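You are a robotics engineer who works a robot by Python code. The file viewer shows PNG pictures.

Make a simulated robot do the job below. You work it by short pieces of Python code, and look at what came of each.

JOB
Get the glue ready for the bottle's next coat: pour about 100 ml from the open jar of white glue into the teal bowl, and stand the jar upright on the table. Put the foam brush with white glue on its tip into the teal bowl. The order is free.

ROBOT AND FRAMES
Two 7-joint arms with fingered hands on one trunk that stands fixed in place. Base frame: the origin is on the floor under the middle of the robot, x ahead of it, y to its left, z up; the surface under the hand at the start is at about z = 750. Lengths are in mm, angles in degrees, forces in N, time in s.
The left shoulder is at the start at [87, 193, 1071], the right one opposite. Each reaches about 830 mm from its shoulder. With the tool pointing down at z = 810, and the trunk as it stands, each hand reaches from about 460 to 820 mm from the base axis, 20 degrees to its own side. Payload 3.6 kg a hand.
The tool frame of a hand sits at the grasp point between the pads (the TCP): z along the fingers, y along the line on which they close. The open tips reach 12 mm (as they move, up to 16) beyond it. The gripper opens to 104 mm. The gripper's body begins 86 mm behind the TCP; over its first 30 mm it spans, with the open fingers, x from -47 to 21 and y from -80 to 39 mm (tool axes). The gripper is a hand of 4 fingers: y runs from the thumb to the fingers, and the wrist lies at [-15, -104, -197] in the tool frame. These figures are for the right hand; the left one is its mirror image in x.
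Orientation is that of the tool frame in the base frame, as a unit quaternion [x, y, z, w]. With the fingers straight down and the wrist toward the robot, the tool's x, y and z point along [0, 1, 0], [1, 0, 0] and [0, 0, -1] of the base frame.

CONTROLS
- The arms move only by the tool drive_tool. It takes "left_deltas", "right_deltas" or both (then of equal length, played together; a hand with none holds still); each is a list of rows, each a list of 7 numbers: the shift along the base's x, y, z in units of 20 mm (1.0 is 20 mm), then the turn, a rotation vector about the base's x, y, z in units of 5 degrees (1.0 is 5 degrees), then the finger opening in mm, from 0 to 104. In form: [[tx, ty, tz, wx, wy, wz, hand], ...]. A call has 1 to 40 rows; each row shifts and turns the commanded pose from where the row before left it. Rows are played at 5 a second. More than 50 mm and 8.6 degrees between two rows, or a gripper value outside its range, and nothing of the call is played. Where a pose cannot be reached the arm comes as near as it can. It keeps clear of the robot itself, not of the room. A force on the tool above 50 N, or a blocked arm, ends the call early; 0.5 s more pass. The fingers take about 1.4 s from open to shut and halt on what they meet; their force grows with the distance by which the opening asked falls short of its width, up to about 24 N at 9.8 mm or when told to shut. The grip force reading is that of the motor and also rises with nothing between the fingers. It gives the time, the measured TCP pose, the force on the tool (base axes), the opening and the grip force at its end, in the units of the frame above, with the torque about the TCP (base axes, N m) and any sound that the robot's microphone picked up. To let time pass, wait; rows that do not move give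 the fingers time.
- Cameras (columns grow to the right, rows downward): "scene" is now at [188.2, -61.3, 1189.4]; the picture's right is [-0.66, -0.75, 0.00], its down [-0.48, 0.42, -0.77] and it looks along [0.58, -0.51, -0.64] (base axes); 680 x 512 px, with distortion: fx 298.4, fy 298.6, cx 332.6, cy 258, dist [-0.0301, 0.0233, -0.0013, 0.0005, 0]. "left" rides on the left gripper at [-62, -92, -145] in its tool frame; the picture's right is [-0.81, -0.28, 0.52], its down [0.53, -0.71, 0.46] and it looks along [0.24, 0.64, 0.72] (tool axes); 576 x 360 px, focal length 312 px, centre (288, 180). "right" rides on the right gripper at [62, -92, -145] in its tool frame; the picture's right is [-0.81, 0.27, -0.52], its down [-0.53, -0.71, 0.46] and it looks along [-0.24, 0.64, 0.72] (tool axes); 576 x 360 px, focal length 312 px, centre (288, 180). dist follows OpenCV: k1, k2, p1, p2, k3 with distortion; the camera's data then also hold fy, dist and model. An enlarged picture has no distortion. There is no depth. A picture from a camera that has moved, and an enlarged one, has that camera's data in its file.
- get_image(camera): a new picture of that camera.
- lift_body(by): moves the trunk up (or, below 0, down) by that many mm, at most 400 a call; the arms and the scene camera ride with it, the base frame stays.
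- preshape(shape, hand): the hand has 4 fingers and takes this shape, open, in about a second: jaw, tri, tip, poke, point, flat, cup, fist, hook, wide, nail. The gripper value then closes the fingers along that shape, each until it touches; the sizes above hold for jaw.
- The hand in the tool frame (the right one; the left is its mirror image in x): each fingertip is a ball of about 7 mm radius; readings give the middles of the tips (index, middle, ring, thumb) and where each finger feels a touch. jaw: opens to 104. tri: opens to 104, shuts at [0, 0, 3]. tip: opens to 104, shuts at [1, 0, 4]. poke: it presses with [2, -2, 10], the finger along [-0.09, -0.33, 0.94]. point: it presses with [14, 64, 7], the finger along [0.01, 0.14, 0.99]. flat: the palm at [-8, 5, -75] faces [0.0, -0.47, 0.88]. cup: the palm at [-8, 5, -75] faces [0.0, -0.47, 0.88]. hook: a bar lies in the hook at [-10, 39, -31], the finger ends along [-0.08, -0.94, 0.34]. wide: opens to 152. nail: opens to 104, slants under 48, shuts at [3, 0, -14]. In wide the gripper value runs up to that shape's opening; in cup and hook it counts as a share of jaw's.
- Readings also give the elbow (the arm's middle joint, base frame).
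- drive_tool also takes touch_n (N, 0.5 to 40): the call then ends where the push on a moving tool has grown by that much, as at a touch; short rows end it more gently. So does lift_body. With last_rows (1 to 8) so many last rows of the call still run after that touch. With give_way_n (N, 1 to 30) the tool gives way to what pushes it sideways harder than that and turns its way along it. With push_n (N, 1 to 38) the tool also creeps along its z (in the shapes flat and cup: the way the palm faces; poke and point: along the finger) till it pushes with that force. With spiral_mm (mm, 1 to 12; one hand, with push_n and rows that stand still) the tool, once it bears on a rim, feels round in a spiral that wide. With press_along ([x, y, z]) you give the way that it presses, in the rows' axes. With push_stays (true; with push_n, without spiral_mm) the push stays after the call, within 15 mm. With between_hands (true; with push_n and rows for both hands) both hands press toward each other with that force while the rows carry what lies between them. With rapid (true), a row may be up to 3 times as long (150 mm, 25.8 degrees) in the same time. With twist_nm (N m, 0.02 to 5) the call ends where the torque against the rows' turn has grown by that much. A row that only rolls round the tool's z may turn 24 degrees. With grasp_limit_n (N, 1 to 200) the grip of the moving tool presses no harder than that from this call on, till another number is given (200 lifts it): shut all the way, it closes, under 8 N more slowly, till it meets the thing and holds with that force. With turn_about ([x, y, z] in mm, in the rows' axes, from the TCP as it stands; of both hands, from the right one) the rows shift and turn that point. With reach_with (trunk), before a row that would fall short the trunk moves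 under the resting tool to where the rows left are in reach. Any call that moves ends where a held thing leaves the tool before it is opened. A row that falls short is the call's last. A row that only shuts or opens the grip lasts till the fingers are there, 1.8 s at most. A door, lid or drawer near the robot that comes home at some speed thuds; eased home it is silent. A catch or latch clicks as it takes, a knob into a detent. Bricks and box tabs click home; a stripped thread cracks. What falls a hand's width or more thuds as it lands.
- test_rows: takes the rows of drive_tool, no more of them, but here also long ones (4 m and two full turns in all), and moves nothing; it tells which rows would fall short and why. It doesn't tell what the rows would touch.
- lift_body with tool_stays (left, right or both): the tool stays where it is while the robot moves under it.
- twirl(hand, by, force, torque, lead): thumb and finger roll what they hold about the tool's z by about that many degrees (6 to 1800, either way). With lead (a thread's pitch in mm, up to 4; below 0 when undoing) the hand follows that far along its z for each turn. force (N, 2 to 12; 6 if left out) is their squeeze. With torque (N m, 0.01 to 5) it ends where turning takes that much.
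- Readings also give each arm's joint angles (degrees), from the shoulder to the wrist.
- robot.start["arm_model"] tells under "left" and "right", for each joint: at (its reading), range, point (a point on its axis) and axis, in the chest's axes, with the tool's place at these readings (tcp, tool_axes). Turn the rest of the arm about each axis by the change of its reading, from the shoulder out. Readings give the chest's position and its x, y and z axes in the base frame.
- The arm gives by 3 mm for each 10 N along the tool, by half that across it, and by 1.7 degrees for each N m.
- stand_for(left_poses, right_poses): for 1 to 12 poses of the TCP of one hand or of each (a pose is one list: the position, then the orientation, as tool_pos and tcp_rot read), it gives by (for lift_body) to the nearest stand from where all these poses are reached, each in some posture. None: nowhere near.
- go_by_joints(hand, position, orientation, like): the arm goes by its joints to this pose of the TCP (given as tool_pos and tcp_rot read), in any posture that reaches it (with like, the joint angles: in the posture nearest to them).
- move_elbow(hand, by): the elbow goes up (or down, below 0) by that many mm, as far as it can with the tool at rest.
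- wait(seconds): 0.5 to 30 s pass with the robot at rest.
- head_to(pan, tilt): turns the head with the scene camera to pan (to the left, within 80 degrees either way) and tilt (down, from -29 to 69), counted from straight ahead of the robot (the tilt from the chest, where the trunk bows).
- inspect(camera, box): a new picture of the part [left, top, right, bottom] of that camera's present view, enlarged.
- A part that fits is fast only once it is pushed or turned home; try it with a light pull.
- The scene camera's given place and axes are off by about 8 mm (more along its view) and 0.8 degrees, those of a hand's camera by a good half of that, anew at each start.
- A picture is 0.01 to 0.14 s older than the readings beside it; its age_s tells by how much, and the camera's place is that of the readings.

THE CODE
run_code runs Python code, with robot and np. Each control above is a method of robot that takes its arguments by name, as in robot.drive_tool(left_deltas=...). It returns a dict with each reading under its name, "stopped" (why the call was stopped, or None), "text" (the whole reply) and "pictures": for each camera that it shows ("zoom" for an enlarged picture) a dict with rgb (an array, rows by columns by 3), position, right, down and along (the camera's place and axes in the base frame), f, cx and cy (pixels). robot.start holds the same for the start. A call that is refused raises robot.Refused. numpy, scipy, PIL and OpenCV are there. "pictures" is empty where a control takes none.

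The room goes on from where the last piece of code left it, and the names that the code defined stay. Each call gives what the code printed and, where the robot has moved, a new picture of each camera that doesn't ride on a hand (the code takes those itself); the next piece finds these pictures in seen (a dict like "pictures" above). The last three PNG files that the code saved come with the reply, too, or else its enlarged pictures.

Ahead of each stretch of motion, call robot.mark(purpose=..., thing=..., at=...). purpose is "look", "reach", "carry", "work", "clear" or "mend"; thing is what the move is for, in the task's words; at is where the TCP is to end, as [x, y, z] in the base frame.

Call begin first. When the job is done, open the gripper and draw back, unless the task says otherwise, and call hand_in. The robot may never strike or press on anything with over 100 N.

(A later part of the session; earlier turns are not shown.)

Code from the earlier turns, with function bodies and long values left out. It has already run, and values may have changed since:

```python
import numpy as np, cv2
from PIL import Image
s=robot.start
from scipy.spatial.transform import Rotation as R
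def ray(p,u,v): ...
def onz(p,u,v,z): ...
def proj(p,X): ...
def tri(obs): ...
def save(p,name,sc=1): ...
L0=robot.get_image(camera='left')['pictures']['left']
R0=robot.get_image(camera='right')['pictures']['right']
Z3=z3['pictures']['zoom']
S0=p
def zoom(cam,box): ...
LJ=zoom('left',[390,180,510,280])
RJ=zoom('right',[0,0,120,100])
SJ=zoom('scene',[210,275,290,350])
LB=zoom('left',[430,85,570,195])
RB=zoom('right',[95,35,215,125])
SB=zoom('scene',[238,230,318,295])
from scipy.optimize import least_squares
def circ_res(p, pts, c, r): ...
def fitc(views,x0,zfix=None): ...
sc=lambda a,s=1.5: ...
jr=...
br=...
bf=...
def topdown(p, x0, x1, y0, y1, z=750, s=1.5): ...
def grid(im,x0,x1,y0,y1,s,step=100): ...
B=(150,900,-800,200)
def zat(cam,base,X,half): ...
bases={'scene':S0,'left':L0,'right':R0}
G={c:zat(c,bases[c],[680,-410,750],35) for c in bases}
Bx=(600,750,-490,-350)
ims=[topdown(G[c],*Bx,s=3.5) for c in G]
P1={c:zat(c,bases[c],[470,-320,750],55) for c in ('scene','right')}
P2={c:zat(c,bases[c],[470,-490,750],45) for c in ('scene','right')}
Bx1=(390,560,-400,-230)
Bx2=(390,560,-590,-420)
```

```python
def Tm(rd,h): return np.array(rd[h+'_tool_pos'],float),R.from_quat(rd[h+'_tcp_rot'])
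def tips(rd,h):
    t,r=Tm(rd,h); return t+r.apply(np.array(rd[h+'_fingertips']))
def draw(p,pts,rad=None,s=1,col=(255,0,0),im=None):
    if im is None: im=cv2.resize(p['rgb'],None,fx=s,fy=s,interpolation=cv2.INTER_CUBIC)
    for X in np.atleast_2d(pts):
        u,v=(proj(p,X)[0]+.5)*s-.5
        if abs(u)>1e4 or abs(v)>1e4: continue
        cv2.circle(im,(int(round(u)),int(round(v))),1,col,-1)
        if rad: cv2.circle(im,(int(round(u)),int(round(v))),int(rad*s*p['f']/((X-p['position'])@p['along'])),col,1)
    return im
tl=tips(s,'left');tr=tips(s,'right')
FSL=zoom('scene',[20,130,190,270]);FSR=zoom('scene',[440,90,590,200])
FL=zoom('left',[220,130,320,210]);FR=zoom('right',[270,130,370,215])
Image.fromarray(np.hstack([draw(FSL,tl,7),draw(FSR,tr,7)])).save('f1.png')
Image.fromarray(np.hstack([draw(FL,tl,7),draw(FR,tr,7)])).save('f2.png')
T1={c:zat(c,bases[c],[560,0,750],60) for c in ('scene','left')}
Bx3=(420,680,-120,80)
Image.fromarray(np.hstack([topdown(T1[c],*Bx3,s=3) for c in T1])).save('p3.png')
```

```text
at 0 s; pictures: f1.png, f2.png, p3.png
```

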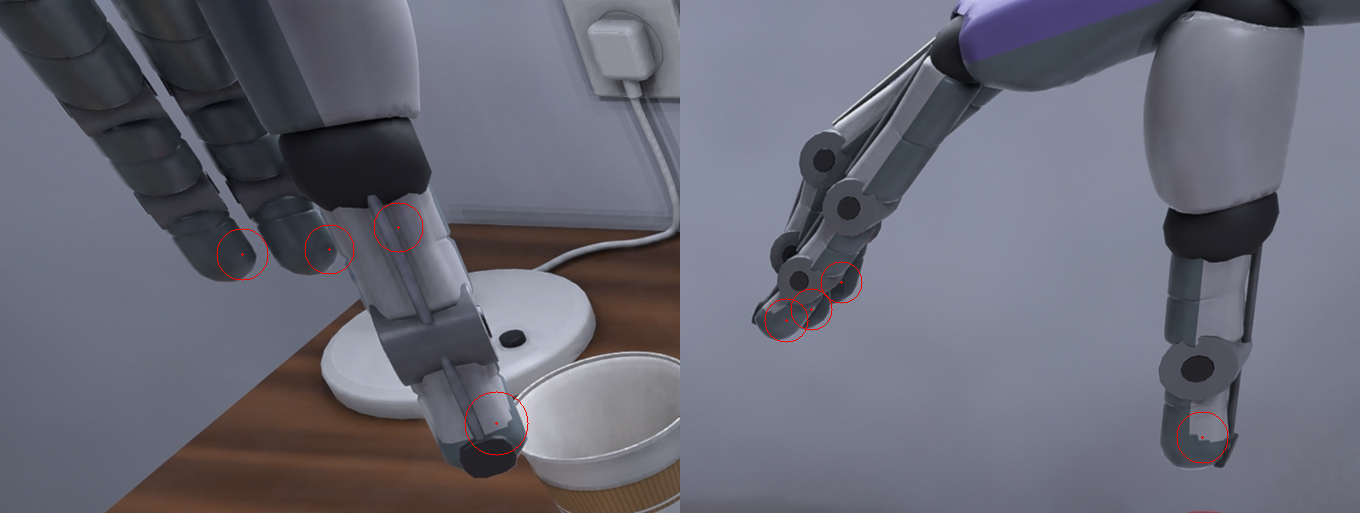

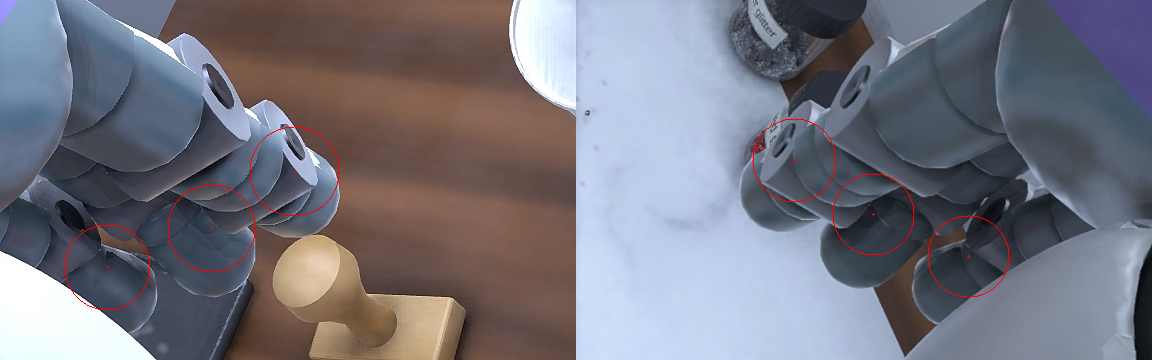

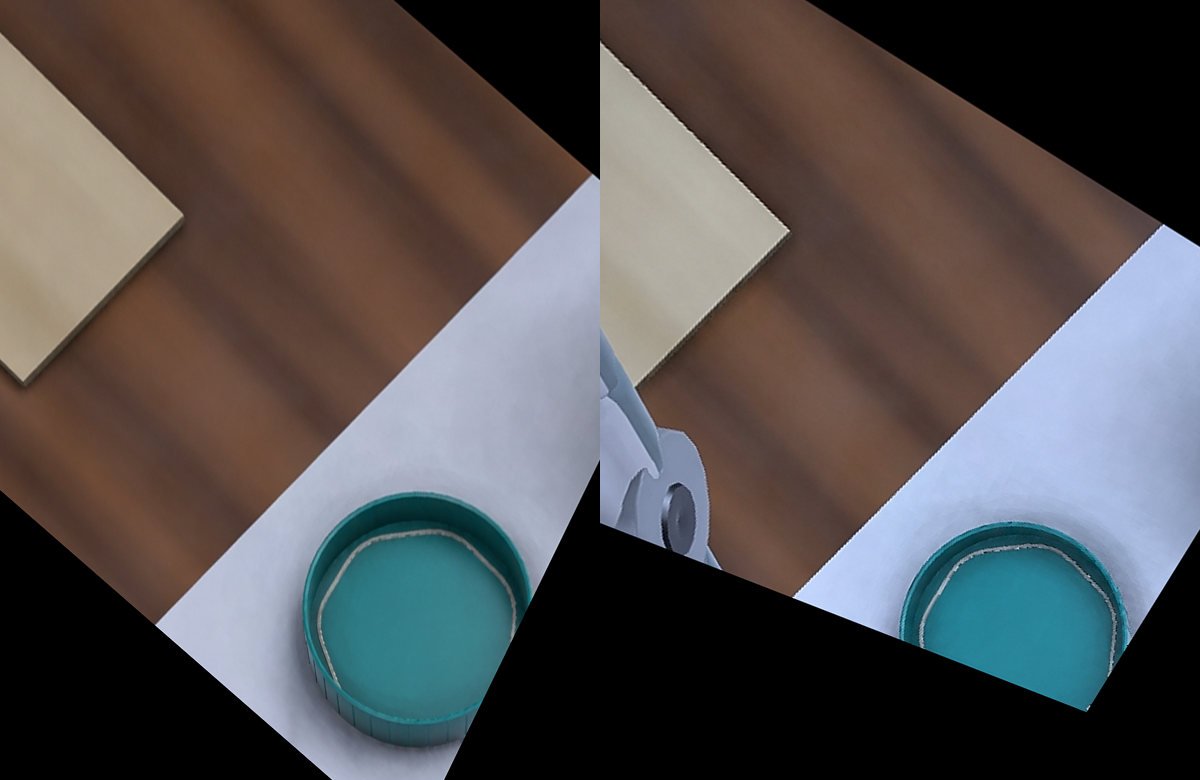

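```python
def corr(p,c):
    M=np.stack([p['right'],p['down'],p['along']],1)
    q=dict(p); M2=M@R.from_rotvec(np.radians(c[3:6])).as_matrix()
    q['position']=np.array(p['position'])+M@c[:3]; q['right'],q['down'],q['along']=M2.T
    return q
def td2px(p,B,s,c,r): # topdown pixel -> image pixel
    return proj(p,[B[1]-r/s,B[3]-c/s,750])[0]
pts=[] # (list of (cam,pic,uv), height over table or None)
gl=[((102,78),(580,120),(1091,153)),((256,118),(730,160),(1242,192)),((203,290),(678,327),(1190,358)),((209,341),(685,376),(1196,408)),((165,49),(640,93),(1150,127))]
for g in gl:
    pts.append(([(c,G[c],td2px(G[c],Bx,3.5,g[i][0]-490*i,g[i][1])) for i,c in enumerate(('scene','left','right'))],1.2))
for g,h in ((((109,376),(718,415)),.3),(((408,424),(1002,468)),.3),(((254,401),(858,442)),.3),(((85,452),(692,491)),.7)):
    pts.append(([(c,P1[c],td2px(P1[c],Bx1,3.5,g[i][0]-595*i,g[i][1])) for i,c in enumerate(('scene','right'))],h))
for g,h in ((((77,153),(668,207)),.3),(((467,309),(1023,368)),None),(((340,408),(938,458)),None)):
    pts.append(([(c,P2[c],td2px(P2[c],Bx2,3.5,g[i][0]-595*i,g[i][1])) for i,c in enumerate(('scene','right'))],h))
pts.append(([(c,T1[c],td2px(T1[c],Bx3,3,g[0]-600*i,g[1])) for i,(c,g) in enumerate((('scene',(184,214)),('left',(790,231))))],None))
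pts.append(([('left',LB,sc((254,418))),('right',RB,sc((188,82))),('scene',SB,sc((192,532)))],None))
pts.append(([('left',LB,sc((350,471))),('right',RB,sc((153,153))),('scene',SB,sc((328,592)))],None))
known=[('scene',FSL,(224,250),tl[2]),('scene',FSL,(303,245),tl[1]),('scene',FSR,(785-680,316),tr[0]),('scene',FSR,(1194-680,438),tr[3])]
cams=['scene','left','right']
X0=[tri([(p_,*uv) for c,p_,uv in o])[0] for o,h in pts]
names={id(LJ):'left',id(RJ):'right',id(SJ):'scene',id(LB):'left',id(RB):'right',id(SB):'scene'}
def res(x):
    C={c:x[6*i:6*i+6] for i,c in enumerate(cams)}; zt=x[18]; out=[]
    out+=list(C['scene']/np.array([4,4,7,.5,.5,.5]))
    for c in ('left','right'): out+=list(C[c]/np.array([2.3,2.3,4,.3,.3,.3]))
    out.append((zt-750)/4)
    for k,vs in enumerate((jr,br,bf)):
        cc=x[19+4*k:23+4*k]
        for p_,pp in vs: out+=list(np.array(circ_res(corr(p_,C[names[id(p_)]]),pp,cc[:3],cc[3]))/0.7)
    for j,(o,h) in enumerate(pts):
        X=x[31+3*j:34+3*j]
        for c,p_,uv in o:
            q=corr(p_,C[c]); out+=list((proj(q,X)[0]-uv)/q['f']*np.linalg.norm(X-q['position'])/0.4)
        if h is not None: out.append((X[2]-zt-h)/.4)
    for c,p_,uv,X in known:
        q=corr(p_,C[c]); out+=list((proj(q,X)[0]-uv)/q['f']*np.linalg.norm(X-q['position'])/2)
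    return np.array(out)
x0=np.concatenate([np.zeros(18),[750],[535,-170,826,34],[612,-288,798,60],[612,-288,753,38],np.ravel(X0)])
r=least_squares(res,x0); x=r.x
np.set_printoptions(precision=2,suppress=True)
print(np.std(r.fun)); CC={c:x[6*i:6*i+6] for i,c in enumerate(cams)}; print(CC); print('table',x[18]); print(x[19:31].reshape(3,4)); print(x[31:].reshape(-1,3))
print(np.sqrt(np.diag(np.linalg.inv(r.jac.T@r.jac)))[18:31]); print(r.fun[-8:])
```

```text
0.5621214227327683
{'scene': array([-0.03, -2.82,  2.2 , -0.59,  0.41,  0.08]), 'left': array([-0.57, -1.05, -3.23, -0.09,  0.12, -0.09]), 'right': array([ 0.75, -3.24,  1.61,  0.5 ,  0.04, -0.21])}
table 750.4990113237831
[[ 532.15 -171.01  832.51   33.45]
 [ 608.66 -287.51  803.04   59.04]
 [ 609.09 -287.32  753.13   40.29]]
[[ 714.7  -377.71  751.7 ]
 [ 703.53 -420.97  751.6 ]
 [ 655.77 -406.26  751.51]
 [ 641.6  -408.16  751.5 ]
 [ 722.26 -394.81  751.86]
 [ 447.63 -262.28  750.45]
 [ 432.39 -344.76  751.4 ]
 [ 439.95 -302.77  750.74]
 [ 425.69 -255.17  750.89]
 [ 507.97 -439.    751.25]
 [ 456.44 -537.23  762.5 ]
 [ 437.59 -516.85  748.63]
 [ 599.2    14.    755.58]
 [ 596.37 -218.95  802.17]
 [ 570.39 -227.82  802.25]]
[2.57 2.25 0.99 2.19 0.23 2.67 1.52 2.31 0.39 2.81 1.6  2.7  0.42]
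[-0.82  0.22  0.91  0.2  -1.11 -0.71  0.18 -1.16]
at 0 s; pictures: none, as the robot has not moved
```

```python
def C_(p,c): return corr(p,CC[c])
def circle(c,r,n=120):
    th=np.linspace(0,2*np.pi,n,endpoint=False); return np.stack([c[0]+r*np.cos(th),c[1]+r*np.sin(th),np.full(n,c[2])],1)
JC=np.array([532.15,-171.0]);BC=np.array([608.9,-287.4]);ZT=750.5
# glue edge
ge=[(C_(LJ,'left'),sc([(270,190),(310,155),(370,131),(420,126),(480,135),(535,162)])),
    (C_(RJ,'right'),sc([(103,170),(140,154),(195,148),(270,156),(340,182),(392,215)])),
    (C_(SJ,'scene'),sc([(270,315),(310,262),(400,208),(500,190),(560,195),(612,215)]))]
def f(x): return np.concatenate([circ_res(p_,pp,np.array([*JC,x[0]]),x[1]) for p_,pp in ge])
r=least_squares(f,[800,34]);print('glue',r.x,np.std(r.fun))
print(fitc(ge,[532,-171,800,34]))
ne=[(C_(LJ,'left'),sc([(255,200),(290,140),(340,112),(400,101),(470,110),(520,135)])),
    (C_(RJ,'right'),sc([(77,140),(105,105),(170,90),(260,103),(350,147),(405,200)])),
    (C_(SJ,'scene'),sc([(240,275),(280,205),(370,145),(480,124),(560,138),(610,165)]))]
def f(x): return np.concatenate([circ_res(p_,pp,np.array([*JC,x[0]]),x[1]) for p_,pp in ne])
r=least_squares(f,[820,32]);print('neck',r.x,np.std(r.fun))
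# label edges
for nm,le in (('lab top',[(C_(LJ,'left'),sc([(317,390),(420,420),(500,408),(570,366)])),(C_(RJ,'right'),sc([(64,235),(130,310),(240,348),(330,352),(410,331)])),(C_(SJ,'scene'),sc([(316,481),(400,496),(520,472),(620,410),(680,310)]))]),
              ('lab bot',[(C_(LJ,'left'),sc([(347,440),(450,471),(540,450),(600,390)])),(C_(RJ,'right'),sc([(85,375),(160,445),(290,476),(380,462),(425,425)])),(C_(SJ,'scene'),sc([(370,640),(450,657),(560,636),(660,570),(710,490)]))])):
    def f(x): return np.concatenate([circ_res(p_,pp,np.array([*JC,x[0]]),x[1]) for p_,pp in le])
    r=least_squares(f,[790,36]);print(nm,r.x,np.std(r.fun))
for p_,c,n in ((SJ,'scene','a'),(RJ,'right','b'),(LJ,'left','c')):
    q=C_(p_,c); im=draw(q,circle([*JC,832.5],33.5),s=1.5)
    im=draw(q,circle([*JC,755],36),s=1.5,im=im,col=(0,255,0)); im=draw(q,circle([*JC,812],36),s=1.5,im=im,col=(0,0,255))
    Image.fromarray(im).save(n+'.png')
```

```text
glue [800.11  34.79] 0.6122547957389227
(array([ 533.36, -170.59,  799.49,   34.42]), np.float64(0.43119411747517483))
neck [818.42  32.3 ] 0.9197153234957918
lab top [806.85  36.3 ] 0.5492035425784545
lab bot [764.16  36.04] 0.34278463961634054
at 0 s; pictures: a.png, b.png, c.png
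```

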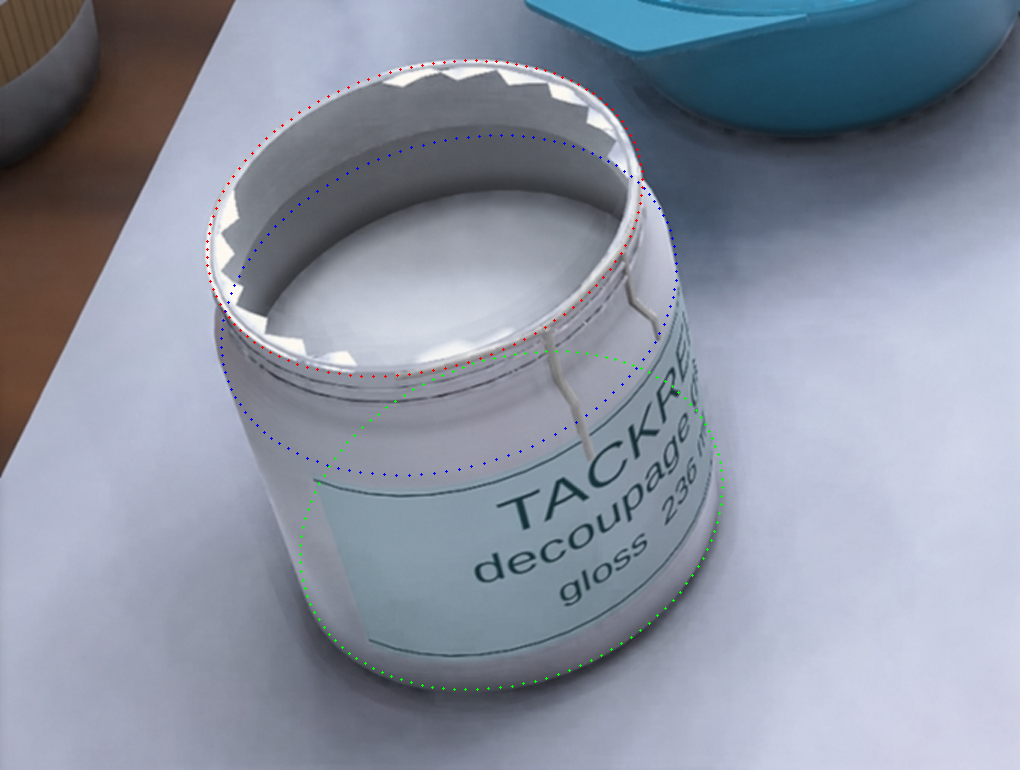

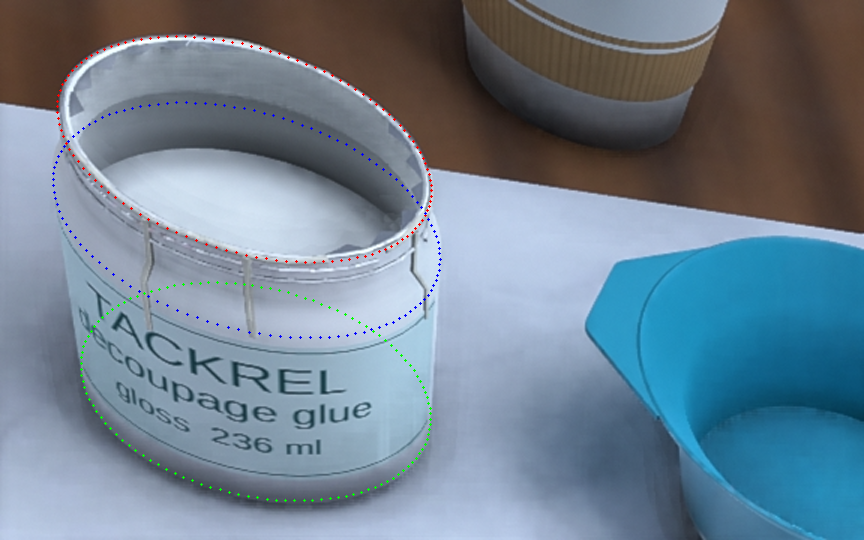

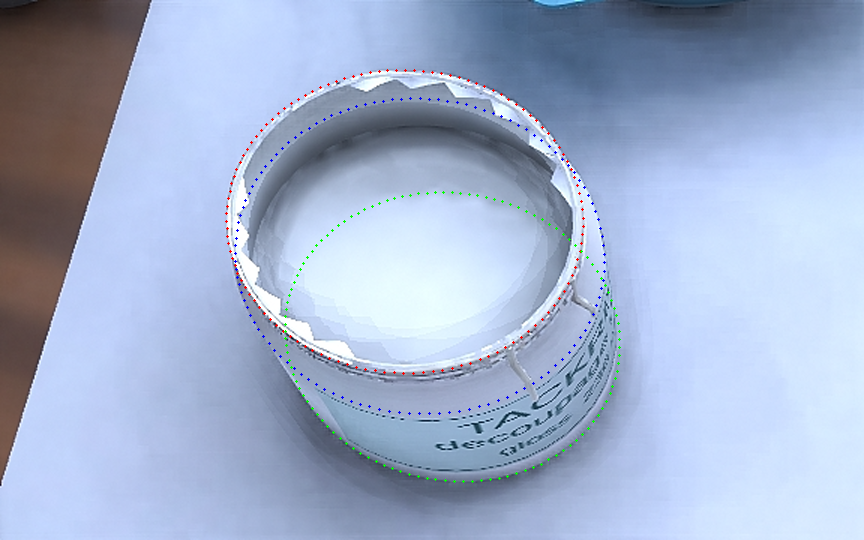

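```python
from scipy.spatial.transform import Slerp
# jar model
g=np.arange(-35,35.01,.5);hh=np.arange(2.5,82,.5)+.25
XX,YY,HH=np.meshgrid(g,g,hh,indexing='ij')
rin=np.interp(HH,[2.5,6,62,68,82],[32,34.6,34.6,32.2,32.2]);m=(XX**2+YY**2<=rin**2)
JX,JH=XX[m],HH[m]
print('V0',(JH<49.6).sum()*.125/1000)
def vhold(a):
    a=np.radians(a); return ((JH*np.cos(a)-JX*np.sin(a))<(82*np.cos(a)-32.2*np.sin(a))).sum()*.125/1000
print([(a,round(vhold(a),1)) for a in range(40,84,2)])
def Rg(hand,phi,th):
    ph,t=np.radians([phi,th]); z=np.array([np.cos(ph)*np.cos(t),np.sin(ph)*np.cos(t),-np.sin(t)])
    y=np.array([-np.sin(ph),np.cos(ph),0])*(1 if hand=='left' else -1)
    return R.from_matrix(np.stack([np.cross(y,z),y,z],1))
def rows_long(p0,r0,wps):
    out=[]
    for p1,r1,w in wps:
        out.append([*((np.array(p1)-p0)/20),*(np.degrees((r1*r0.inv()).as_rotvec())/5),w]); p0,r0=np.array(p1),r1
    return [[float(v) for v in r_] for r_ in out]
def dirv(a): return np.array([np.cos(np.radians(a)),np.sin(np.radians(a)),0])
def pourpose(hand,phi,th,al,lipz,back=20,hg=46,fw=4):
    lip=np.array([*BC,lipz])-back*dirv(phi)
    off=dirv(phi)*(fw-33)+np.array([0,0,hg-82])
    Q=R.from_rotvec(np.cross([0,0,1],dirv(phi))*np.radians(al))
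    return lip+Q.apply(off),Q*Rg(hand,phi,th)
for hand,pg,pp,th in (('left',-57,-57,20),('left',-45,-40,20),('left',-30,-20,20),('right',45,45,30),('right',30,30,30),('right',60,60,30),('right',10,10,30)):
    p0,r0=Tm(s,hand); G_=np.array([*JC,796.5])+4*dirv(pg); rg=Rg(hand,pg,th)
    w=[(G_-70*rg.apply([0,0,1])+[0,0,20],rg,104),(G_,rg,104),(G_+[0,0,70],rg,70)]+[(*pourpose(hand,pp,th,a,z),70) for a,z in ((20,900),(45,865),(60,850),(75,840))]
    t=robot.test_rows(**{hand+'_deltas':rows_long(p0,r0,w)})
    print(hand,pg,pp,th,t['text'])
```

```text
V0 175.72425
[(40, np.float64(194.1)), (42, np.float64(186.7)), (44, np.float64(178.9)), (46, np.float64(170.4)), (48, np.float64(161.4)), (50, np.float64(151.7)), (52, np.float64(141.5)), (54, np.float64(131.1)), (56, np.float64(120.9)), (58, np.float64(111.0)), (60, np.float64(101.2)), (62, np.float64(91.8)), (64, np.float64(82.8)), (66, np.float64(74.2)), (68, np.float64(65.9)), (70, np.float64(58.0)), (72, np.float64(50.5)), (74, np.float64(43.4)), (76, np.float64(36.6)), (78, np.float64(30.3)), (80, np.float64(24.4)), (82, np.float64(18.9))]
left -57 -57 20 left hand would fall short: row 6, 7 (row 6: joint 2 at its end (1 is at the shoulder); short by 1.0 mm and 6.0 degrees; no clear posture reaches the last pose from here; it does with the tool turned by [-25.0, -16.0, 0.0] degrees about the base axes; with reach_with the robot looks for a place from which the rows are in reach)
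left fingertips at the last pose, as now bent (base frame): [[627.0, -209.0, 856.0], [618.0, -194.0, 856.0], [610.0, -180.0, 862.0], [525.0, -268.0, 857.0]]
left -45 -40 20 left hand would fall short: row 5, 6, 7 (row 5: joint 2 at its end (1 is at the shoulder); short by 7.0 mm and 10.0 degrees; no clear posture reaches the last pose from here; with reach_with the robot looks for a place from which the rows are in reach)
left fingertips at the last pose, as now bent (base frame): [[603.0, -208.0, 856.0], [590.0, -196.0, 856.0], [578.0, -185.0, 862.0], [523.0, -294.0, 857.0]]
left -30 -20 20 left hand would fall short: row 1, 4, 5, 6, 7 (row 1: joint 6, 7 at its end (1 is at the shoulder); short by 53.0 mm and 21.0 degrees; no clear posture reaches the last pose from here; with reach_with the robot looks for a place from which the rows are in reach)
left fingertips at the last pose, as now bent (base frame): [[575.0, -215.0, 856.0], [560.0, -208.0, 856.0], [544.0, -201.0, 862.0], [530.0, -323.0, 857.0]]
right 45 45 30 every row is in reach
right fingertips at the last pose, as now bent (base frame): [[609.0, -368.0, 855.0], [598.0, -380.0, 858.0], [587.0, -391.0, 867.0], [523.0, -289.0, 857.0]]
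right 30 30 30 right hand would fall short: row 1, 2, 3, 4 (row 1: joint 4 at its end (1 is at the shoulder); short by 196.0 mm and 43.0 degrees; another posture of the arm reaches the last pose; with reach_with the robot looks for a place from which the rows are in reach)
right fingertips at the last pose, as now bent (base frame): [[588.0, -365.0, 855.0], [574.0, -375.0, 858.0], [561.0, -382.0, 867.0], [525.0, -267.0, 857.0]]
right 60 60 30 every row is in reach
right fingertips at the last pose, as now bent (base frame): [[630.0, -365.0, 855.0], [623.0, -380.0, 858.0], [615.0, -393.0, 867.0], [526.0, -311.0, 857.0]]
right 10 10 30 right hand would fall short: row 1, 2, 3, 4, 5 (row 1: joint 4 at its end (1 is at the shoulder); short by 250.0 mm and 63.0 degrees; another posture of the arm reaches the last pose; with reach_with the robot looks for a place from which the rows are in reach)
right fingertips at the last pose, as now bent (base frame): [[563.0, -354.0, 855.0], [546.0, -357.0, 858.0], [531.0, -360.0, 867.0], [537.0, -239.0, 857.0]]
at 0 s; pictures: scene
```

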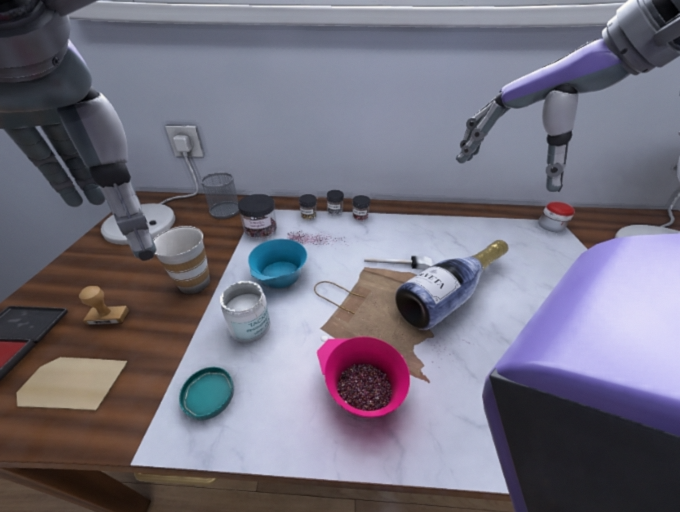

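```python
AM=s['arm_model']
def fk(hand,q,rd=s):
    m=AM[hand]; Rm=np.eye(3); t=np.zeros(3); P=[];A=[]
    for i in range(7):
        pt=np.array(m['point'][i]);ax=np.array(m['axis'][i]);ax=ax/np.linalg.norm(ax)
        P.append(Rm@pt+t);A.append(Rm@ax)
        Ri=R.from_rotvec(ax*np.radians(q[i]-m['at'][i])).as_matrix()
        t=t+Rm@(pt-Ri@pt); Rm=Rm@Ri
    Cx=np.array(rd['chest axes']).T; c=np.array(rd['chest position'])
    return c+Cx@(Rm@np.array(m['tcp'])+t),R.from_matrix(Cx@Rm@np.array(m['tool_axes']).T),np.array(P)@Cx.T+c
for h in ('left','right'):
    a=fk(h,s[h+'_joint angles']);print(a[0],a[1].as_quat(),a[2])
def ik(hand,p,r,q0,rd=s,ez=None,w=0.02):
    rg=np.array(AM[hand]['range']); q0=np.clip(q0,rg[:,0]+.01,rg[:,1]-.01)
    def f(q):
        a,b,P=fk(hand,q,rd); e=[*(a-p),*(np.degrees((b*r.inv()).as_rotvec())*3),*((q-q0)*w)]
        if ez is not None: e.append((P[3,2]-ez)*.1)
        return e
    o=least_squares(f,q0,bounds=(rg[:,0],rg[:,1])); return o.x,np.linalg.norm(o.fun[:6])
np.set_printoptions(precision=0,suppress=True)
for hand,pg,pp,th in (('right',45,45,30),('right',60,60,30),('right',75,60,25),('left',-70,-70,20),('left',-80,-80,20)):
    p0,r0=Tm(s,hand); G_=np.array([*JC,796.5])+4*dirv(pg); rg=Rg(hand,pg,th); q=np.array(s[hand+'_joint angles'])
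    w=[(G_-70*rg.apply([0,0,1])+[0,0,20],rg,104),(G_,rg,104),(G_+[0,0,70],rg,70)]+[(*pourpose(hand,pp,th,a,z),70) for a,z in ((20,900),(45,865),(60,850),(75,840))]
    print(hand,pg,pp,th)
    for p1,r1,_ in w:
        sl=Slerp([0,1],R.concatenate([r0,r1]))
        for u in np.linspace(0,1,5)[1:]: q,e=ik(hand,p0+(p1-p0)*u,sl(u),q)
        p0,r0=p1,r1; P=fk(hand,q)[2]; print('  ',q,round(e,1),'elbow',P[3],'wrist',P[5])
```

```text
[ 479.66  -72.86 1051.47] [ 0.71  0.71 -0.   -0.  ] [[  87.31  125.9  1070.44]
 [  87.29  193.9  1070.44]
 [ 179.39  204.52 1083.12]
 [ 395.64  203.17 1125.72]
 [ 408.39  117.96 1169.57]
 [ 375.27  -58.08 1248.79]
 [ 408.38  -58.02 1204.84]]
[ 321.88 -481.17 1029.72] [0.71 0.71 0.   0.  ] [[  87.36 -123.3  1070.44]
 [  87.37 -191.3  1070.44]
 [  68.93 -278.48 1041.71]
 [  42.44 -492.36  996.12]
 [  99.94 -513.35 1071.03]
 [ 217.3  -496.03 1226.82]
 [ 250.44 -496.04 1182.94]]
right 45 45 30
   [ 22.  18.  10. 141.  19. -63.  76.] 0.0 elbow [  54. -293.  776.] wrist [ 292. -263.  937.]
   [ 26.  10.   0. 129.   8. -54.  74.] 0.0 elbow [  73. -247.  762.] wrist [ 335. -220.  882.]
   [ 34.  12.   1. 137.  10. -70.  76.] 0.0 elbow [ 117. -255.  765.] wrist [ 335. -220.  952.]
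   [ 48.  33.  13. 120.  31. -84.  64.] 0.0 elbow [ 177. -368.  828.] wrist [ 395. -353. 1018.]
   [  62.   39.   -5.  115.   22. -103.   61.] 0.0 elbow [ 228. -385.  868.] wrist [ 442. -307. 1047.]
   [  72.   38.  -18.  108.   16. -113.   57.] 0.0 elbow [ 264. -377.  891.] wrist [ 478. -271. 1054.]
   [  95.   47.  -52.  100.   30. -115.   67.] 0.0 elbow [ 297. -402.  972.] wrist [ 517. -232. 1053.]
right 60 60 30
   [ 24.  33.  14. 131.  46. -54.  66.] 0.0 elbow [  67. -367.  812.] wrist [ 324. -322.  937.]
   [ 28.  24.   2. 123.  34. -49.  63.] 0.0 elbow [  87. -317.  783.] wrist [ 355. -270.  882.]
   [ 35.  26.   4. 131.  35. -62.  70.] 0.0 elbow [ 121. -329.  791.] wrist [ 355. -270.  952.]
   [ 49.  47.   9. 108.  53. -71.  53.] 0.0 elbow [ 168. -422.  875.] wrist [ 420. -407. 1018.]
   [ 64.  50. -10. 108.  40. -88.  53.] 0.0 elbow [ 212. -428.  908.] wrist [ 453. -349. 1047.]
   [ 74.  48. -22. 106.  31. -99.  50.] 0.0 elbow [ 247. -416.  920.] wrist [ 478. -305. 1054.]
   [  83.   44.  -34.  102.   22. -108.   45.] 0.0 elbow [ 281. -395.  932.] wrist [ 506. -257. 1053.]
right 75 60 25
   [ 27.  45.   9. 115.  82. -43.  40.] 0.0 elbow [  88. -417.  853.] wrist [ 368. -380.  916.]
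   [ 32.  36.  -2. 112.  68. -39.  43.] 0.0 elbow [ 105. -376.  818.] wrist [ 384. -319.  866.]
   [ 36.  39.   1. 120.  65. -48.  55.] 0.0 elbow [ 124. -390.  831.] wrist [ 384. -319.  936.]
   [ 44.  54.   6. 108.  60. -59.  57.] 0.0 elbow [ 146. -447.  899.] wrist [ 414. -417. 1005.]
   [ 61.  57. -12. 109.  46. -79.  59.] 0.0 elbow [ 193. -449.  927.] wrist [ 445. -363. 1040.]
   [ 73.  53. -24. 107.  37. -92.  55.] 0.0 elbow [ 231. -434.  934.] wrist [ 470. -320. 1052.]
   [  83.   48.  -35.  103.   28. -104.   50.] 0.0 elbow [ 270. -411.  942.] wrist [ 497. -272. 1055.]
left -70 -70 20
   [ 70.  25. -69. 119. -14. -55. 136.] 0.0 elbow [269. 304. 840.] wrist [348.  30. 894.]
   [ 70.  14. -71. 102. -21. -50. 139.] 0.0 elbow [274. 240. 823.] wrist [370. -31. 850.]
   [ 76.  13. -69. 110. -11. -59. 134.] 0.0 elbow [301. 240. 846.] wrist [370. -31. 920.]
   [ 93.  -2. -69.  88.   9. -71. 117.] 0.0 elbow [359. 154. 919.] wrist [ 435. -116.  991.]
   [103. -12. -71.  72.  22. -87. 102.] 0.0 elbow [370. 100. 972.] wrist [ 455. -170. 1032.]
   [110. -23. -72.  54.  27. -91.  91.] 0.0 elbow [ 358.   48. 1009.] wrist [ 472. -215. 1049.]
   [122. -23. -90.  50.  50. -88.  91.] 28.9 elbow [ 363.   45. 1059.] wrist [ 473. -222. 1055.]
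left -80 -80 20
   [ 66.  26. -58. 115.   4. -41. 116.] 0.0 elbow [255. 310. 833.] wrist [385.  59. 894.]
   [ 64.  14. -60. 100.  -5. -36. 117.] 0.0 elbow [255. 244. 811.] wrist [397.  -5. 850.]
   [ 71.  14. -60. 109.   3. -47. 115.] 0.0 elbow [285. 247. 833.] wrist [397.  -5. 920.]
   [ 92.  -0. -64.  86.  18. -61. 102.] 0.0 elbow [357. 167. 913.] wrist [468. -89. 991.]
   [103.  -9. -68.  73.  26. -79.  91.] 0.0 elbow [374. 117. 969.] wrist [ 478. -145. 1032.]
   [109. -19. -71.  57.  30. -86.  82.] 0.0 elbow [ 366.   67. 1005.] wrist [ 486. -193. 1049.]
   [122. -23. -90.  48.  50. -83.  81.] 19.0 elbow [ 363.   45. 1059.] wrist [ 484. -218. 1054.]
at 0 s; pictures: none, as the robot has not moved
```

```python
def pourpose2(phi,psi,th,al,lipz,back=20,hg=46,fw=4):
    pp=phi-psi
    lip=np.array([*BC,lipz])-back*dirv(pp)
    off=dirv(phi)*fw-33*dirv(pp)+np.array([0,0,hg-82])
    Q=R.from_rotvec(np.cross([0,0,1],dirv(pp))*np.radians(al))
    return lip+Q.apply(off),Q*Rg('left',phi,th)
rgL=np.array(AM['left']['range'])
def ikm(hand,p,r,q0,rd=s):
    rg=np.array(AM[hand]['range']); q0=np.clip(q0,rg[:,0]+.01,rg[:,1]-.01)
    def f(q):
        a,b,P=fk(hand,q,rd); mg=np.minimum(q-rg[:,0],rg[:,1]-q)
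        return [*(a-p),*(np.degrees((b*r.inv()).as_rotvec())*3),*((q-q0)*.01),*(np.maximum(0,25-mg)*.05)]
    o=least_squares(f,q0,bounds=(rg[:,0],rg[:,1])); return o.x,np.linalg.norm(o.fun[:6])
for th in (15,25):
  for psi in (0,20,40,55):
    for phi in (-30,-45,-60,-75):
        q=np.array([76,13,-69,110,-11,-59,134.]);o=[]
        for al,z in ((0,910),(25,890),(45,865),(60,850),(72,842)):
            q,e=ikm('left',*pourpose2(phi,psi,th,al,z),q); o.append(np.minimum(q-rgL[:,0],rgL[:,1]-q).min() if e<1 else -e)
        print(th,psi,phi,np.array(o),q,fk('left',q)[2][5])
```

```text
15 0 -30 [ -8. -14. -29. -47. -65.] [123. -23. -90.  56.  59. -98. 135.] [ 447. -232. 1060.]
15 0 -45 [  8.   7.   1. -21. -44.] [122. -23. -90.  55.  54. -95. 120.] [ 451. -231. 1056.]
15 0 -60 [ 19.  18.  11.   1. -23.] [122. -23. -90.  53.  51. -90. 106.] [ 462. -227. 1053.]
15 0 -75 [26. 24. 18.  8. -7.] [122. -23. -90.  49.  51. -83.  90.] [ 481. -219. 1054.]
15 20 -30 [  0.  -7. -24. -43. -61.] [ 115.  -23.  -90.   62.   32. -104.  120.] [ 411. -240. 1020.]
15 20 -45 [ 10.   9.   3. -12. -32.] [114. -23. -90.  61.  26. -99. 109.] [ 418. -238. 1012.]
15 20 -60 [20. 19. 13.  6. -5.] [114. -23. -90.  58.  24. -90.  98.] [ 434. -234. 1010.]
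15 20 -75 [25. 25. 20. 14.  7.] [115. -16. -90.  64.  25. -79.  89.] [ 453. -199. 1010.]
15 40 -30 [  0.  -1. -14. -28. -41.] [ 103.  -23.  -90.   64.   -4. -103.  106.] [ 386. -241.  954.]
15 40 -45 [10. 11.  7.  2. -8.] [103. -23. -90.  61.  -6. -94. 101.] [ 401. -238.  949.]
15 40 -60 [19. 20. 16. 12.  8.] [105. -15. -91.  69.  -4. -82.  98.] [ 419. -199.  948.]
15 40 -75 [24. 25. 23. 19. 16.] [107.  -7. -92.  74.  -2. -64.  95.] [ 448. -153.  948.]
15 55 -30 [  0.   0.  -6. -14. -21.] [ 94. -23. -90.  59. -28. -95. 104.] [ 385. -236.  900.]
15 55 -45 [ 9. 11.  9.  7.  4.] [ 97. -19. -92.  62. -26. -85. 105.] [ 403. -213.  896.]
15 55 -60 [18. 19. 18. 16. 14.] [ 99.  -9. -93.  71. -25. -69. 106.] [ 429. -163.  896.]
15 55 -75 [22. 23. 23. 21. 20.] [102.  -3. -93.  71. -27. -49. 110.] [ 467. -120.  896.]
25 0 -30 [-10. -21. -40. -61. -82.] [124. -23. -90.  53.  64. -98. 129.] [ 461. -227. 1068.]
25 0 -45 [  8.   5. -12. -39. -63.] [123. -23. -90.  53.  57. -97. 114.] [ 460. -228. 1062.]
25 0 -60 [ 19.  14.   5. -18. -44.] [122. -23. -90.  52.  52. -93. 100.] [ 466. -225. 1057.]
25 0 -75 [ 25.  21.  12.   0. -27.] [122. -23. -90.  49.  50. -86.  85.] [ 478. -221. 1054.]
25 20 -30 [ -2. -16. -38. -60. -80.] [ 117.  -23.  -90.   61.   37. -105.  116.] [ 422. -238. 1030.]
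25 20 -45 [ 10.   6.  -8. -31. -52.] [ 116.  -23.  -90.   60.   29. -100.  104.] [ 424. -237. 1019.]
25 20 -60 [ 20.  16.   7.  -5. -26.] [115. -23. -90.  58.  25. -93.  93.] [ 434. -234. 1013.]
25 20 -75 [25. 22. 15.  7. -3.] [115. -23. -90.  54.  25. -83.  82.] [ 452. -229. 1011.]
25 40 -30 [  0. -12. -30. -46. -61.] [ 105.  -23.  -90.   64.    0. -105.  102.] [ 391. -241.  963.]
25 40 -45 [ 11.   7.   1. -15. -29.] [104. -23. -90.  61.  -3. -97.  96.] [ 402. -238.  955.]
25 40 -60 [19. 16. 11.  5.  0.] [106. -23. -92.  58.  -2. -87.  92.] [ 419. -233.  952.]
25 40 -75 [24. 22. 18. 14. 10.] [108. -13. -92.  68.  -1. -72.  89.] [ 439. -186.  952.]
25 55 -30 [  0.  -9. -22. -32. -41.] [ 96. -23. -90.  60. -25. -98.  99.] [ 386. -237.  909.]
25 55 -45 [10.  8.  3. -1. -9.] [ 96. -23. -90.  57. -26. -88.  98.] [ 402. -233.  903.]
25 55 -60 [18. 16. 13. 10.  7.] [ 99. -16. -93.  64. -23. -76.  99.] [ 422. -196.  901.]
25 55 -75 [22. 21. 19. 17. 15.] [102.  -8. -94.  68. -24. -59. 101.] [ 452. -151.  901.]
at 0 s; pictures: none, as the robot has not moved
```

```python
np.set_printoptions(precision=1,suppress=True)
cup=[(C_(L0,'left'),sc([(639,265),(665,222),(715,204),(752,222),(763,255),(745,298),(695,320),(655,303)],2)),
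     (C_(Z3,'scene'),np.array([(21,143),(40,122),(75,114),(103,121),(109,134),(95,155),(60,165),(30,161)],float))]
print('cup',fitc(cup,[705,-137,860,43]))
def ease(n):
    u=np.linspace(0,1,n+1)[1:]; return .35*u+.65*(3*u*u-2*u**3)
def bez(P,u):
    P=[np.array(a,float) for a in P]
    while len(P)>1: P=[a*(1-u)+b*u for a,b in zip(P[:-1],P[1:])]
    return P[0]
def curve(P,r0,r1,n,w0,w1=None,rfun=None):
    sl=Slerp([0,1],R.concatenate([r0,r1])); w1=w0 if w1 is None else w1
    return [(bez(P,u),sl(float(np.clip(u if rfun is None else rfun(u),0,1))),w0+(w1-w0)*u) for u in ease(n)]
def chk(rows):
    a=np.array(rows); return len(rows),round(np.linalg.norm(a[:,:3],axis=1).max()*20,1),round(np.linalg.norm(a[:,3:6],axis=1).max()*5,1)
PHI,TH,PSI=-70,20,25
G_=np.array([*JC,798.])+4*dirv(PHI); rg=Rg('left',PHI,TH)
PRE=G_-75*dirv(PHI)+[0,0,30]
p0,r0=Tm(s,'left')
path1=curve([p0,p0+[0,15,-90],PRE-35*dirv(PHI)+[0,0,50],PRE],r0,rg,18,104)
rows1=rows_long(p0,r0,path1);print(chk(rows1))
w=path1+[(G_,rg,104),(G_+[0,0,70],rg,70)]+[(*pourpose2(PHI,PSI,TH,a,z,hg=47.5),70) for a,z in ((20,900),(45,865),(60,850),(68,845),(75,840))]
print(robot.test_rows(left_deltas=rows_long(p0,r0,w))['text'])
q=np.array(s['left_joint angles'])
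for p1,r1,_ in w:
    q,e=ikm('left',p1,r1,q);P=fk('left',q)[2];print(p1,q.round(),round(e,1),P[3].round(),P[5].round())
```

```text
cup (array([ 696.6, -138.8,  866.4,   47. ]), np.float64(3.1316001272286687))
(18, np.float64(17.6), np.float64(5.3))
every row is in reach
left fingertips at the last pose, as now bent (base frame): [[670.0, -232.0, 881.0], [671.0, -215.0, 881.0], [669.0, -198.0, 886.0], [563.0, -230.0, 834.0]]
[ 478.9  -72.2 1044.2] [148.  13. -83. 105.  78. -96.  92.] 0.0 [ 370.  235. 1200.] [ 373.  -52. 1240.]
[ 479.1  -70.9 1034.6] [148.  15. -84. 107.  77. -93.  95.] 0.0 [ 369.  245. 1197.] [ 372.  -43. 1229.]
[ 479.5  -69.5 1022.5] [146.  17. -85. 111.  75. -91.  98.] 0.0 [ 371.  256. 1187.] [ 370.  -33. 1214.]
[ 480.1  -68.2 1008.5] [144.  19. -85. 114.  71. -89. 103.] 0.0 [ 374.  268. 1174.] [ 368.  -21. 1196.]
[481.1 -67.4 992.9] [141.  21. -86. 118.  67. -86. 107.] 0.0 [ 375.  280. 1159.] [ 365.   -9. 1175.]
[482.5 -67.1 976.3] [138.  24. -87. 121.  62. -84. 112.] 0.0 [ 376.  292. 1141.] [ 363.    3. 1152.]
[484.3 -67.6 959.1] [134.  26. -88. 124.  55. -81. 117.] 0.0 [ 376.  304. 1121.] [ 361.   15. 1126.]
[486.5 -68.8 941.7] [130.  28. -89. 127.  48. -79. 122.] 0.0 [ 375.  314. 1099.] [ 358.   25. 1099.]
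[488.9 -70.8 924.5] [125.  30. -91. 129.  40. -77. 127.] 0.0 [ 373.  322. 1075.] [ 356.   33. 1071.]
[491.5 -73.6 908. ] [120.  31. -92. 130.  31. -74. 132.] 0.0 [ 369.  329. 1050.] [ 354.   40. 1043.]
[494.2 -77.1 892.5] [115.  32. -93. 130.  23. -72. 136.] 0.0 [ 364.  334. 1025.] [ 352.   45. 1015.]
[496.9 -81.2 878.2] [110.  32. -93. 129.  15. -69. 140.] 0.0 [ 358.  336. 1001.] [351.  47. 988.]
[499.5 -85.6 865.5] [106.  33. -94. 128.   7. -67. 145.] 0.0 [351. 337. 979.] [349.  48. 963.]
[501.8 -90.1 854.4] [100.  32. -92. 126.   0. -65. 147.] 0.0 [341. 337. 953.] [348.  48. 940.]
[503.9 -94.5 845.1] [ 92.  32. -88. 124.  -6. -63. 147.] 0.0 [326. 335. 923.] [347.  46. 920.]
[505.6 -98.5 837.5] [ 86.  31. -84. 122. -11. -60. 147.] 0.0 [310. 331. 898.] [346.  43. 904.]
[ 507.  -101.8  831.8] [ 81.  30. -81. 120. -15. -58. 147.] 0.0 [297. 326. 878.] [345.  41. 890.]
[ 507.9 -104.3  828. ] [ 77.  29. -78. 119. -17. -56. 147.] 0.0 [286. 322. 865.] [345.  39. 881.]
[ 533.5 -174.8  798. ] [ 76.  15. -78. 102. -21. -52. 147.] 0.0 [297. 249. 844.] [370. -31. 851.]
[ 533.5 -174.8  868. ] [ 83.  15. -76. 110. -11. -61. 142.] 0.0 [323. 250. 871.] [370. -31. 921.]
[ 615.8 -228.4  877.6] [100.   0. -79.  84.   6. -62. 125.] 0.0 [374. 167. 947.] [ 450. -111.  972.]
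[ 616.3 -222.6  861.4] [110.  -7. -87.  77.  16. -74. 110.] 0.0 [384. 128. 994.] [ 446. -154.  990.]
[ 616.2 -223.2  858.2] [113. -14. -90.  69.  19. -80. 100.] 0.0 [ 378.   92. 1011.] [ 443. -190.  996.]
[ 616.1 -224.8  859.3] [113. -18. -91.  63.  19. -82.  93.] 0.0 [ 369.   69. 1016.] [ 441. -211.  998.]
[ 615.9 -226.9  859.4] [113. -22. -91.  57.  18. -84.  86.] 0.0 [ 359.   48. 1017.] [ 440. -230.  997.]
at 0 s; pictures: scene
```

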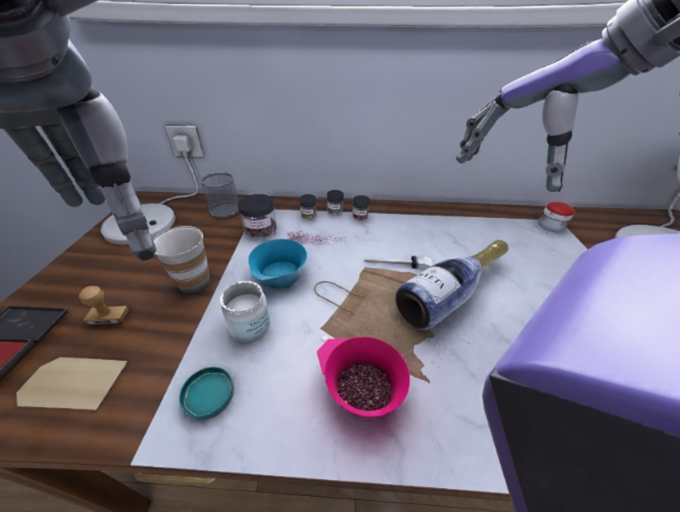

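```python
CMD={'left':Tm(s,'left'),'right':Tm(s,'right')}
def go(hand,path,**kw):
    rows=rows_long(*CMD[hand],path)
    rd=robot.drive_tool(**{hand+'_deltas':rows},**kw)
    if rd['stopped']: CMD[hand]=Tm(rd,hand)
    else: CMD[hand]=(np.array(path[-1][0],float),path[-1][1])
    t,r_=Tm(rd,hand)
    print('t',rd['time'],'stop',rd['stopped'],'pos',t,'err',t-path[-1][0],np.degrees((r_*path[-1][1].inv()).as_rotvec()),'F',rd[hand+'_wrist_force'],'T',rd[hand+'_ft_torque'],'w',rd[hand+'_grip_width'],rd[hand+'_finger_force'],'q',rd[hand+'_joint angles'],'elbow',rd[hand+'_elbow'])
    return rd
robot.mark(purpose='reach',thing='open jar of white glue',at=[float(v) for v in G_])
rd=go('left',path1); print(rd['text'])
L1=robot.get_image(camera='left')['pictures']['left'];R1=robot.get_image(camera='right')['pictures']['right']
q=C_(L1,'left'); im=draw(q,circle([*JC,832.5],33.5,60),s=2);im=draw(q,circle([*BC,803],59,60),s=2,im=im);im=draw(q,circle([*JC,755],36,60),s=2,im=im,col=(0,255,0))
Image.fromarray(im).save('a.png');save(R1,'b.png',2)
```

```text
t 4.0 stop None pos [ 508.  -105.1  828.2] err [ 0.1 -0.8  0.2] [ 0.1  0.2 -0. ] F [0.4, 0.6, 0.1] T [-0.01, 0.0, 0.03] w 104.0 0.0 q [70.5, 27.7, -70.7, 119.0, -15.3, -53.9, 138.9] elbow [266.6, 312.1, 844.2]
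time: 4.0
left_tool_pos: [508.0, -105.1, 828.2]
left_tcp_rot: [0.47, 0.672, -0.329, 0.468]
left_wrist_force: [0.4, 0.6, 0.1]
left_ft_torque: [-0.01, 0.0, 0.03]
left_grip_width: 104.0
left_finger_force: 0.0
left_shape: jaw
left_fingertips: [[-6.1, 57.7, 3.0], [10.8, 58.7, 4.1], [28.5, 60.4, -0.1], [-0.3, -58.5, 1.5]]
left_joint angles: [70.5, 27.7, -70.7, 119.0, -15.3, -53.9, 138.9]
left_elbow: [266.6, 312.1, 844.2]
right_tool_pos: [321.4, -483.0, 1029.4]
right_tcp_rot: [0.707, 0.707, 0.0, 0.0]
right_wrist_force: [-0.6, 0.3, 0.6]
right_ft_torque: [0.0, -0.03, 0.0]
right_grip_width: 103.7
right_finger_force: 0.1
right_shape: jaw
right_fingertips: [[6.1, 58.2, 3.3], [-11.1, 59.1, 4.2], [-28.5, 59.4, -0.1], [-0.4, -60.0, 2.1]]
right_joint angles: [2.6, 68.6, 84.5, 116.4, 89.5, -106.3, 5.2]
right_elbow: [42.7, -491.9, 993.8]
left joints allow a turn about the tool's z of: [50.0, -120.0]
trunk travel left (down, up): [-300.0, 236.0]
chest position: [70.8, 1.3, 1081.8]
chest axes: [[0.8266, 0.0, -0.5628], [0.0, 1.0, 0.0], [0.5628, 0.0, 0.8266]]
head pan, tilt: [-41.1, 39.8]
at 4 s; pictures: scene, a.png, b.png
```

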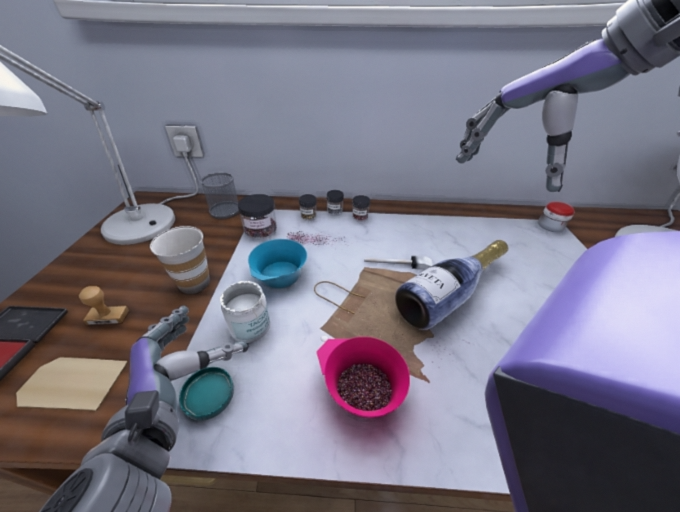

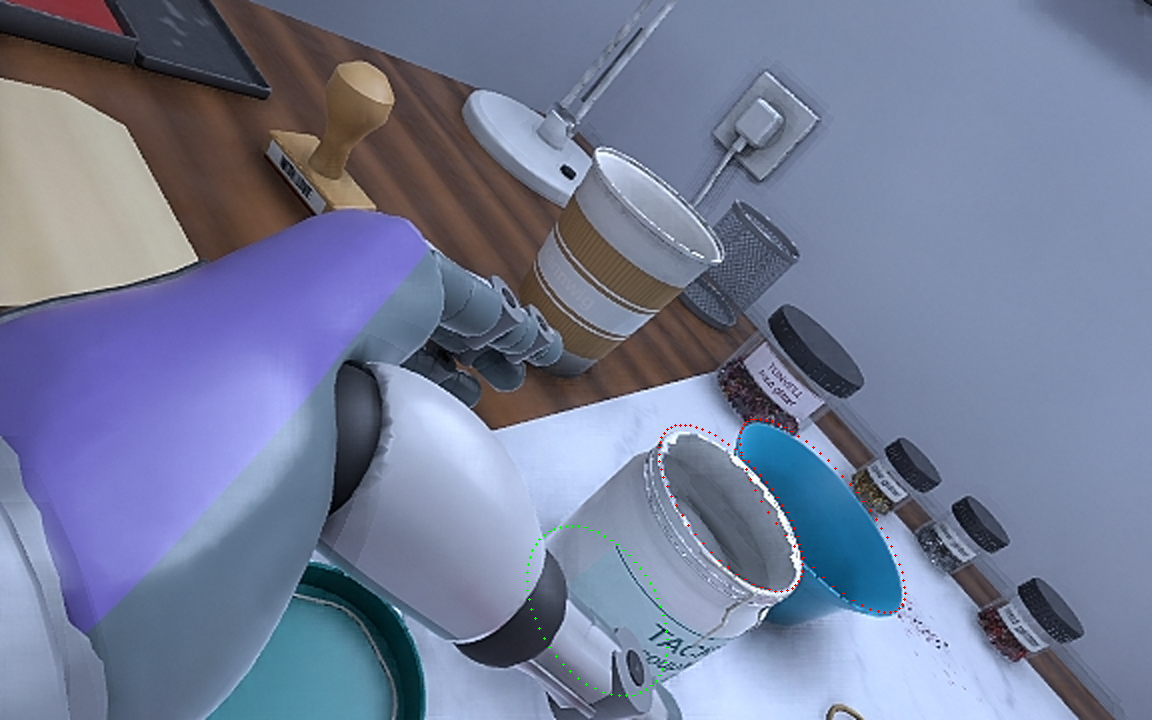

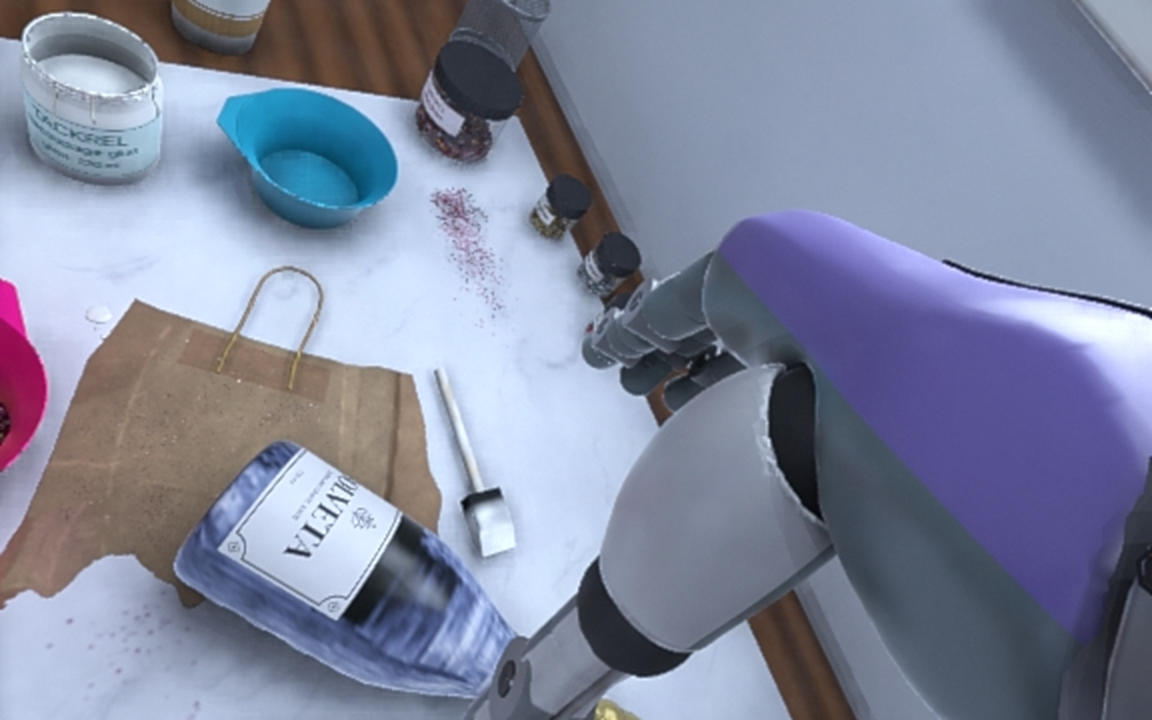

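```python
LJ1=zoom('left',[300,195,470,320]); save(LJ1,'a.png',2)
LC1=zoom('left',[240,60,400,200]); save(LC1,'b.png',2)
```

```text
at 4 s; pictures: a.png, b.png
```

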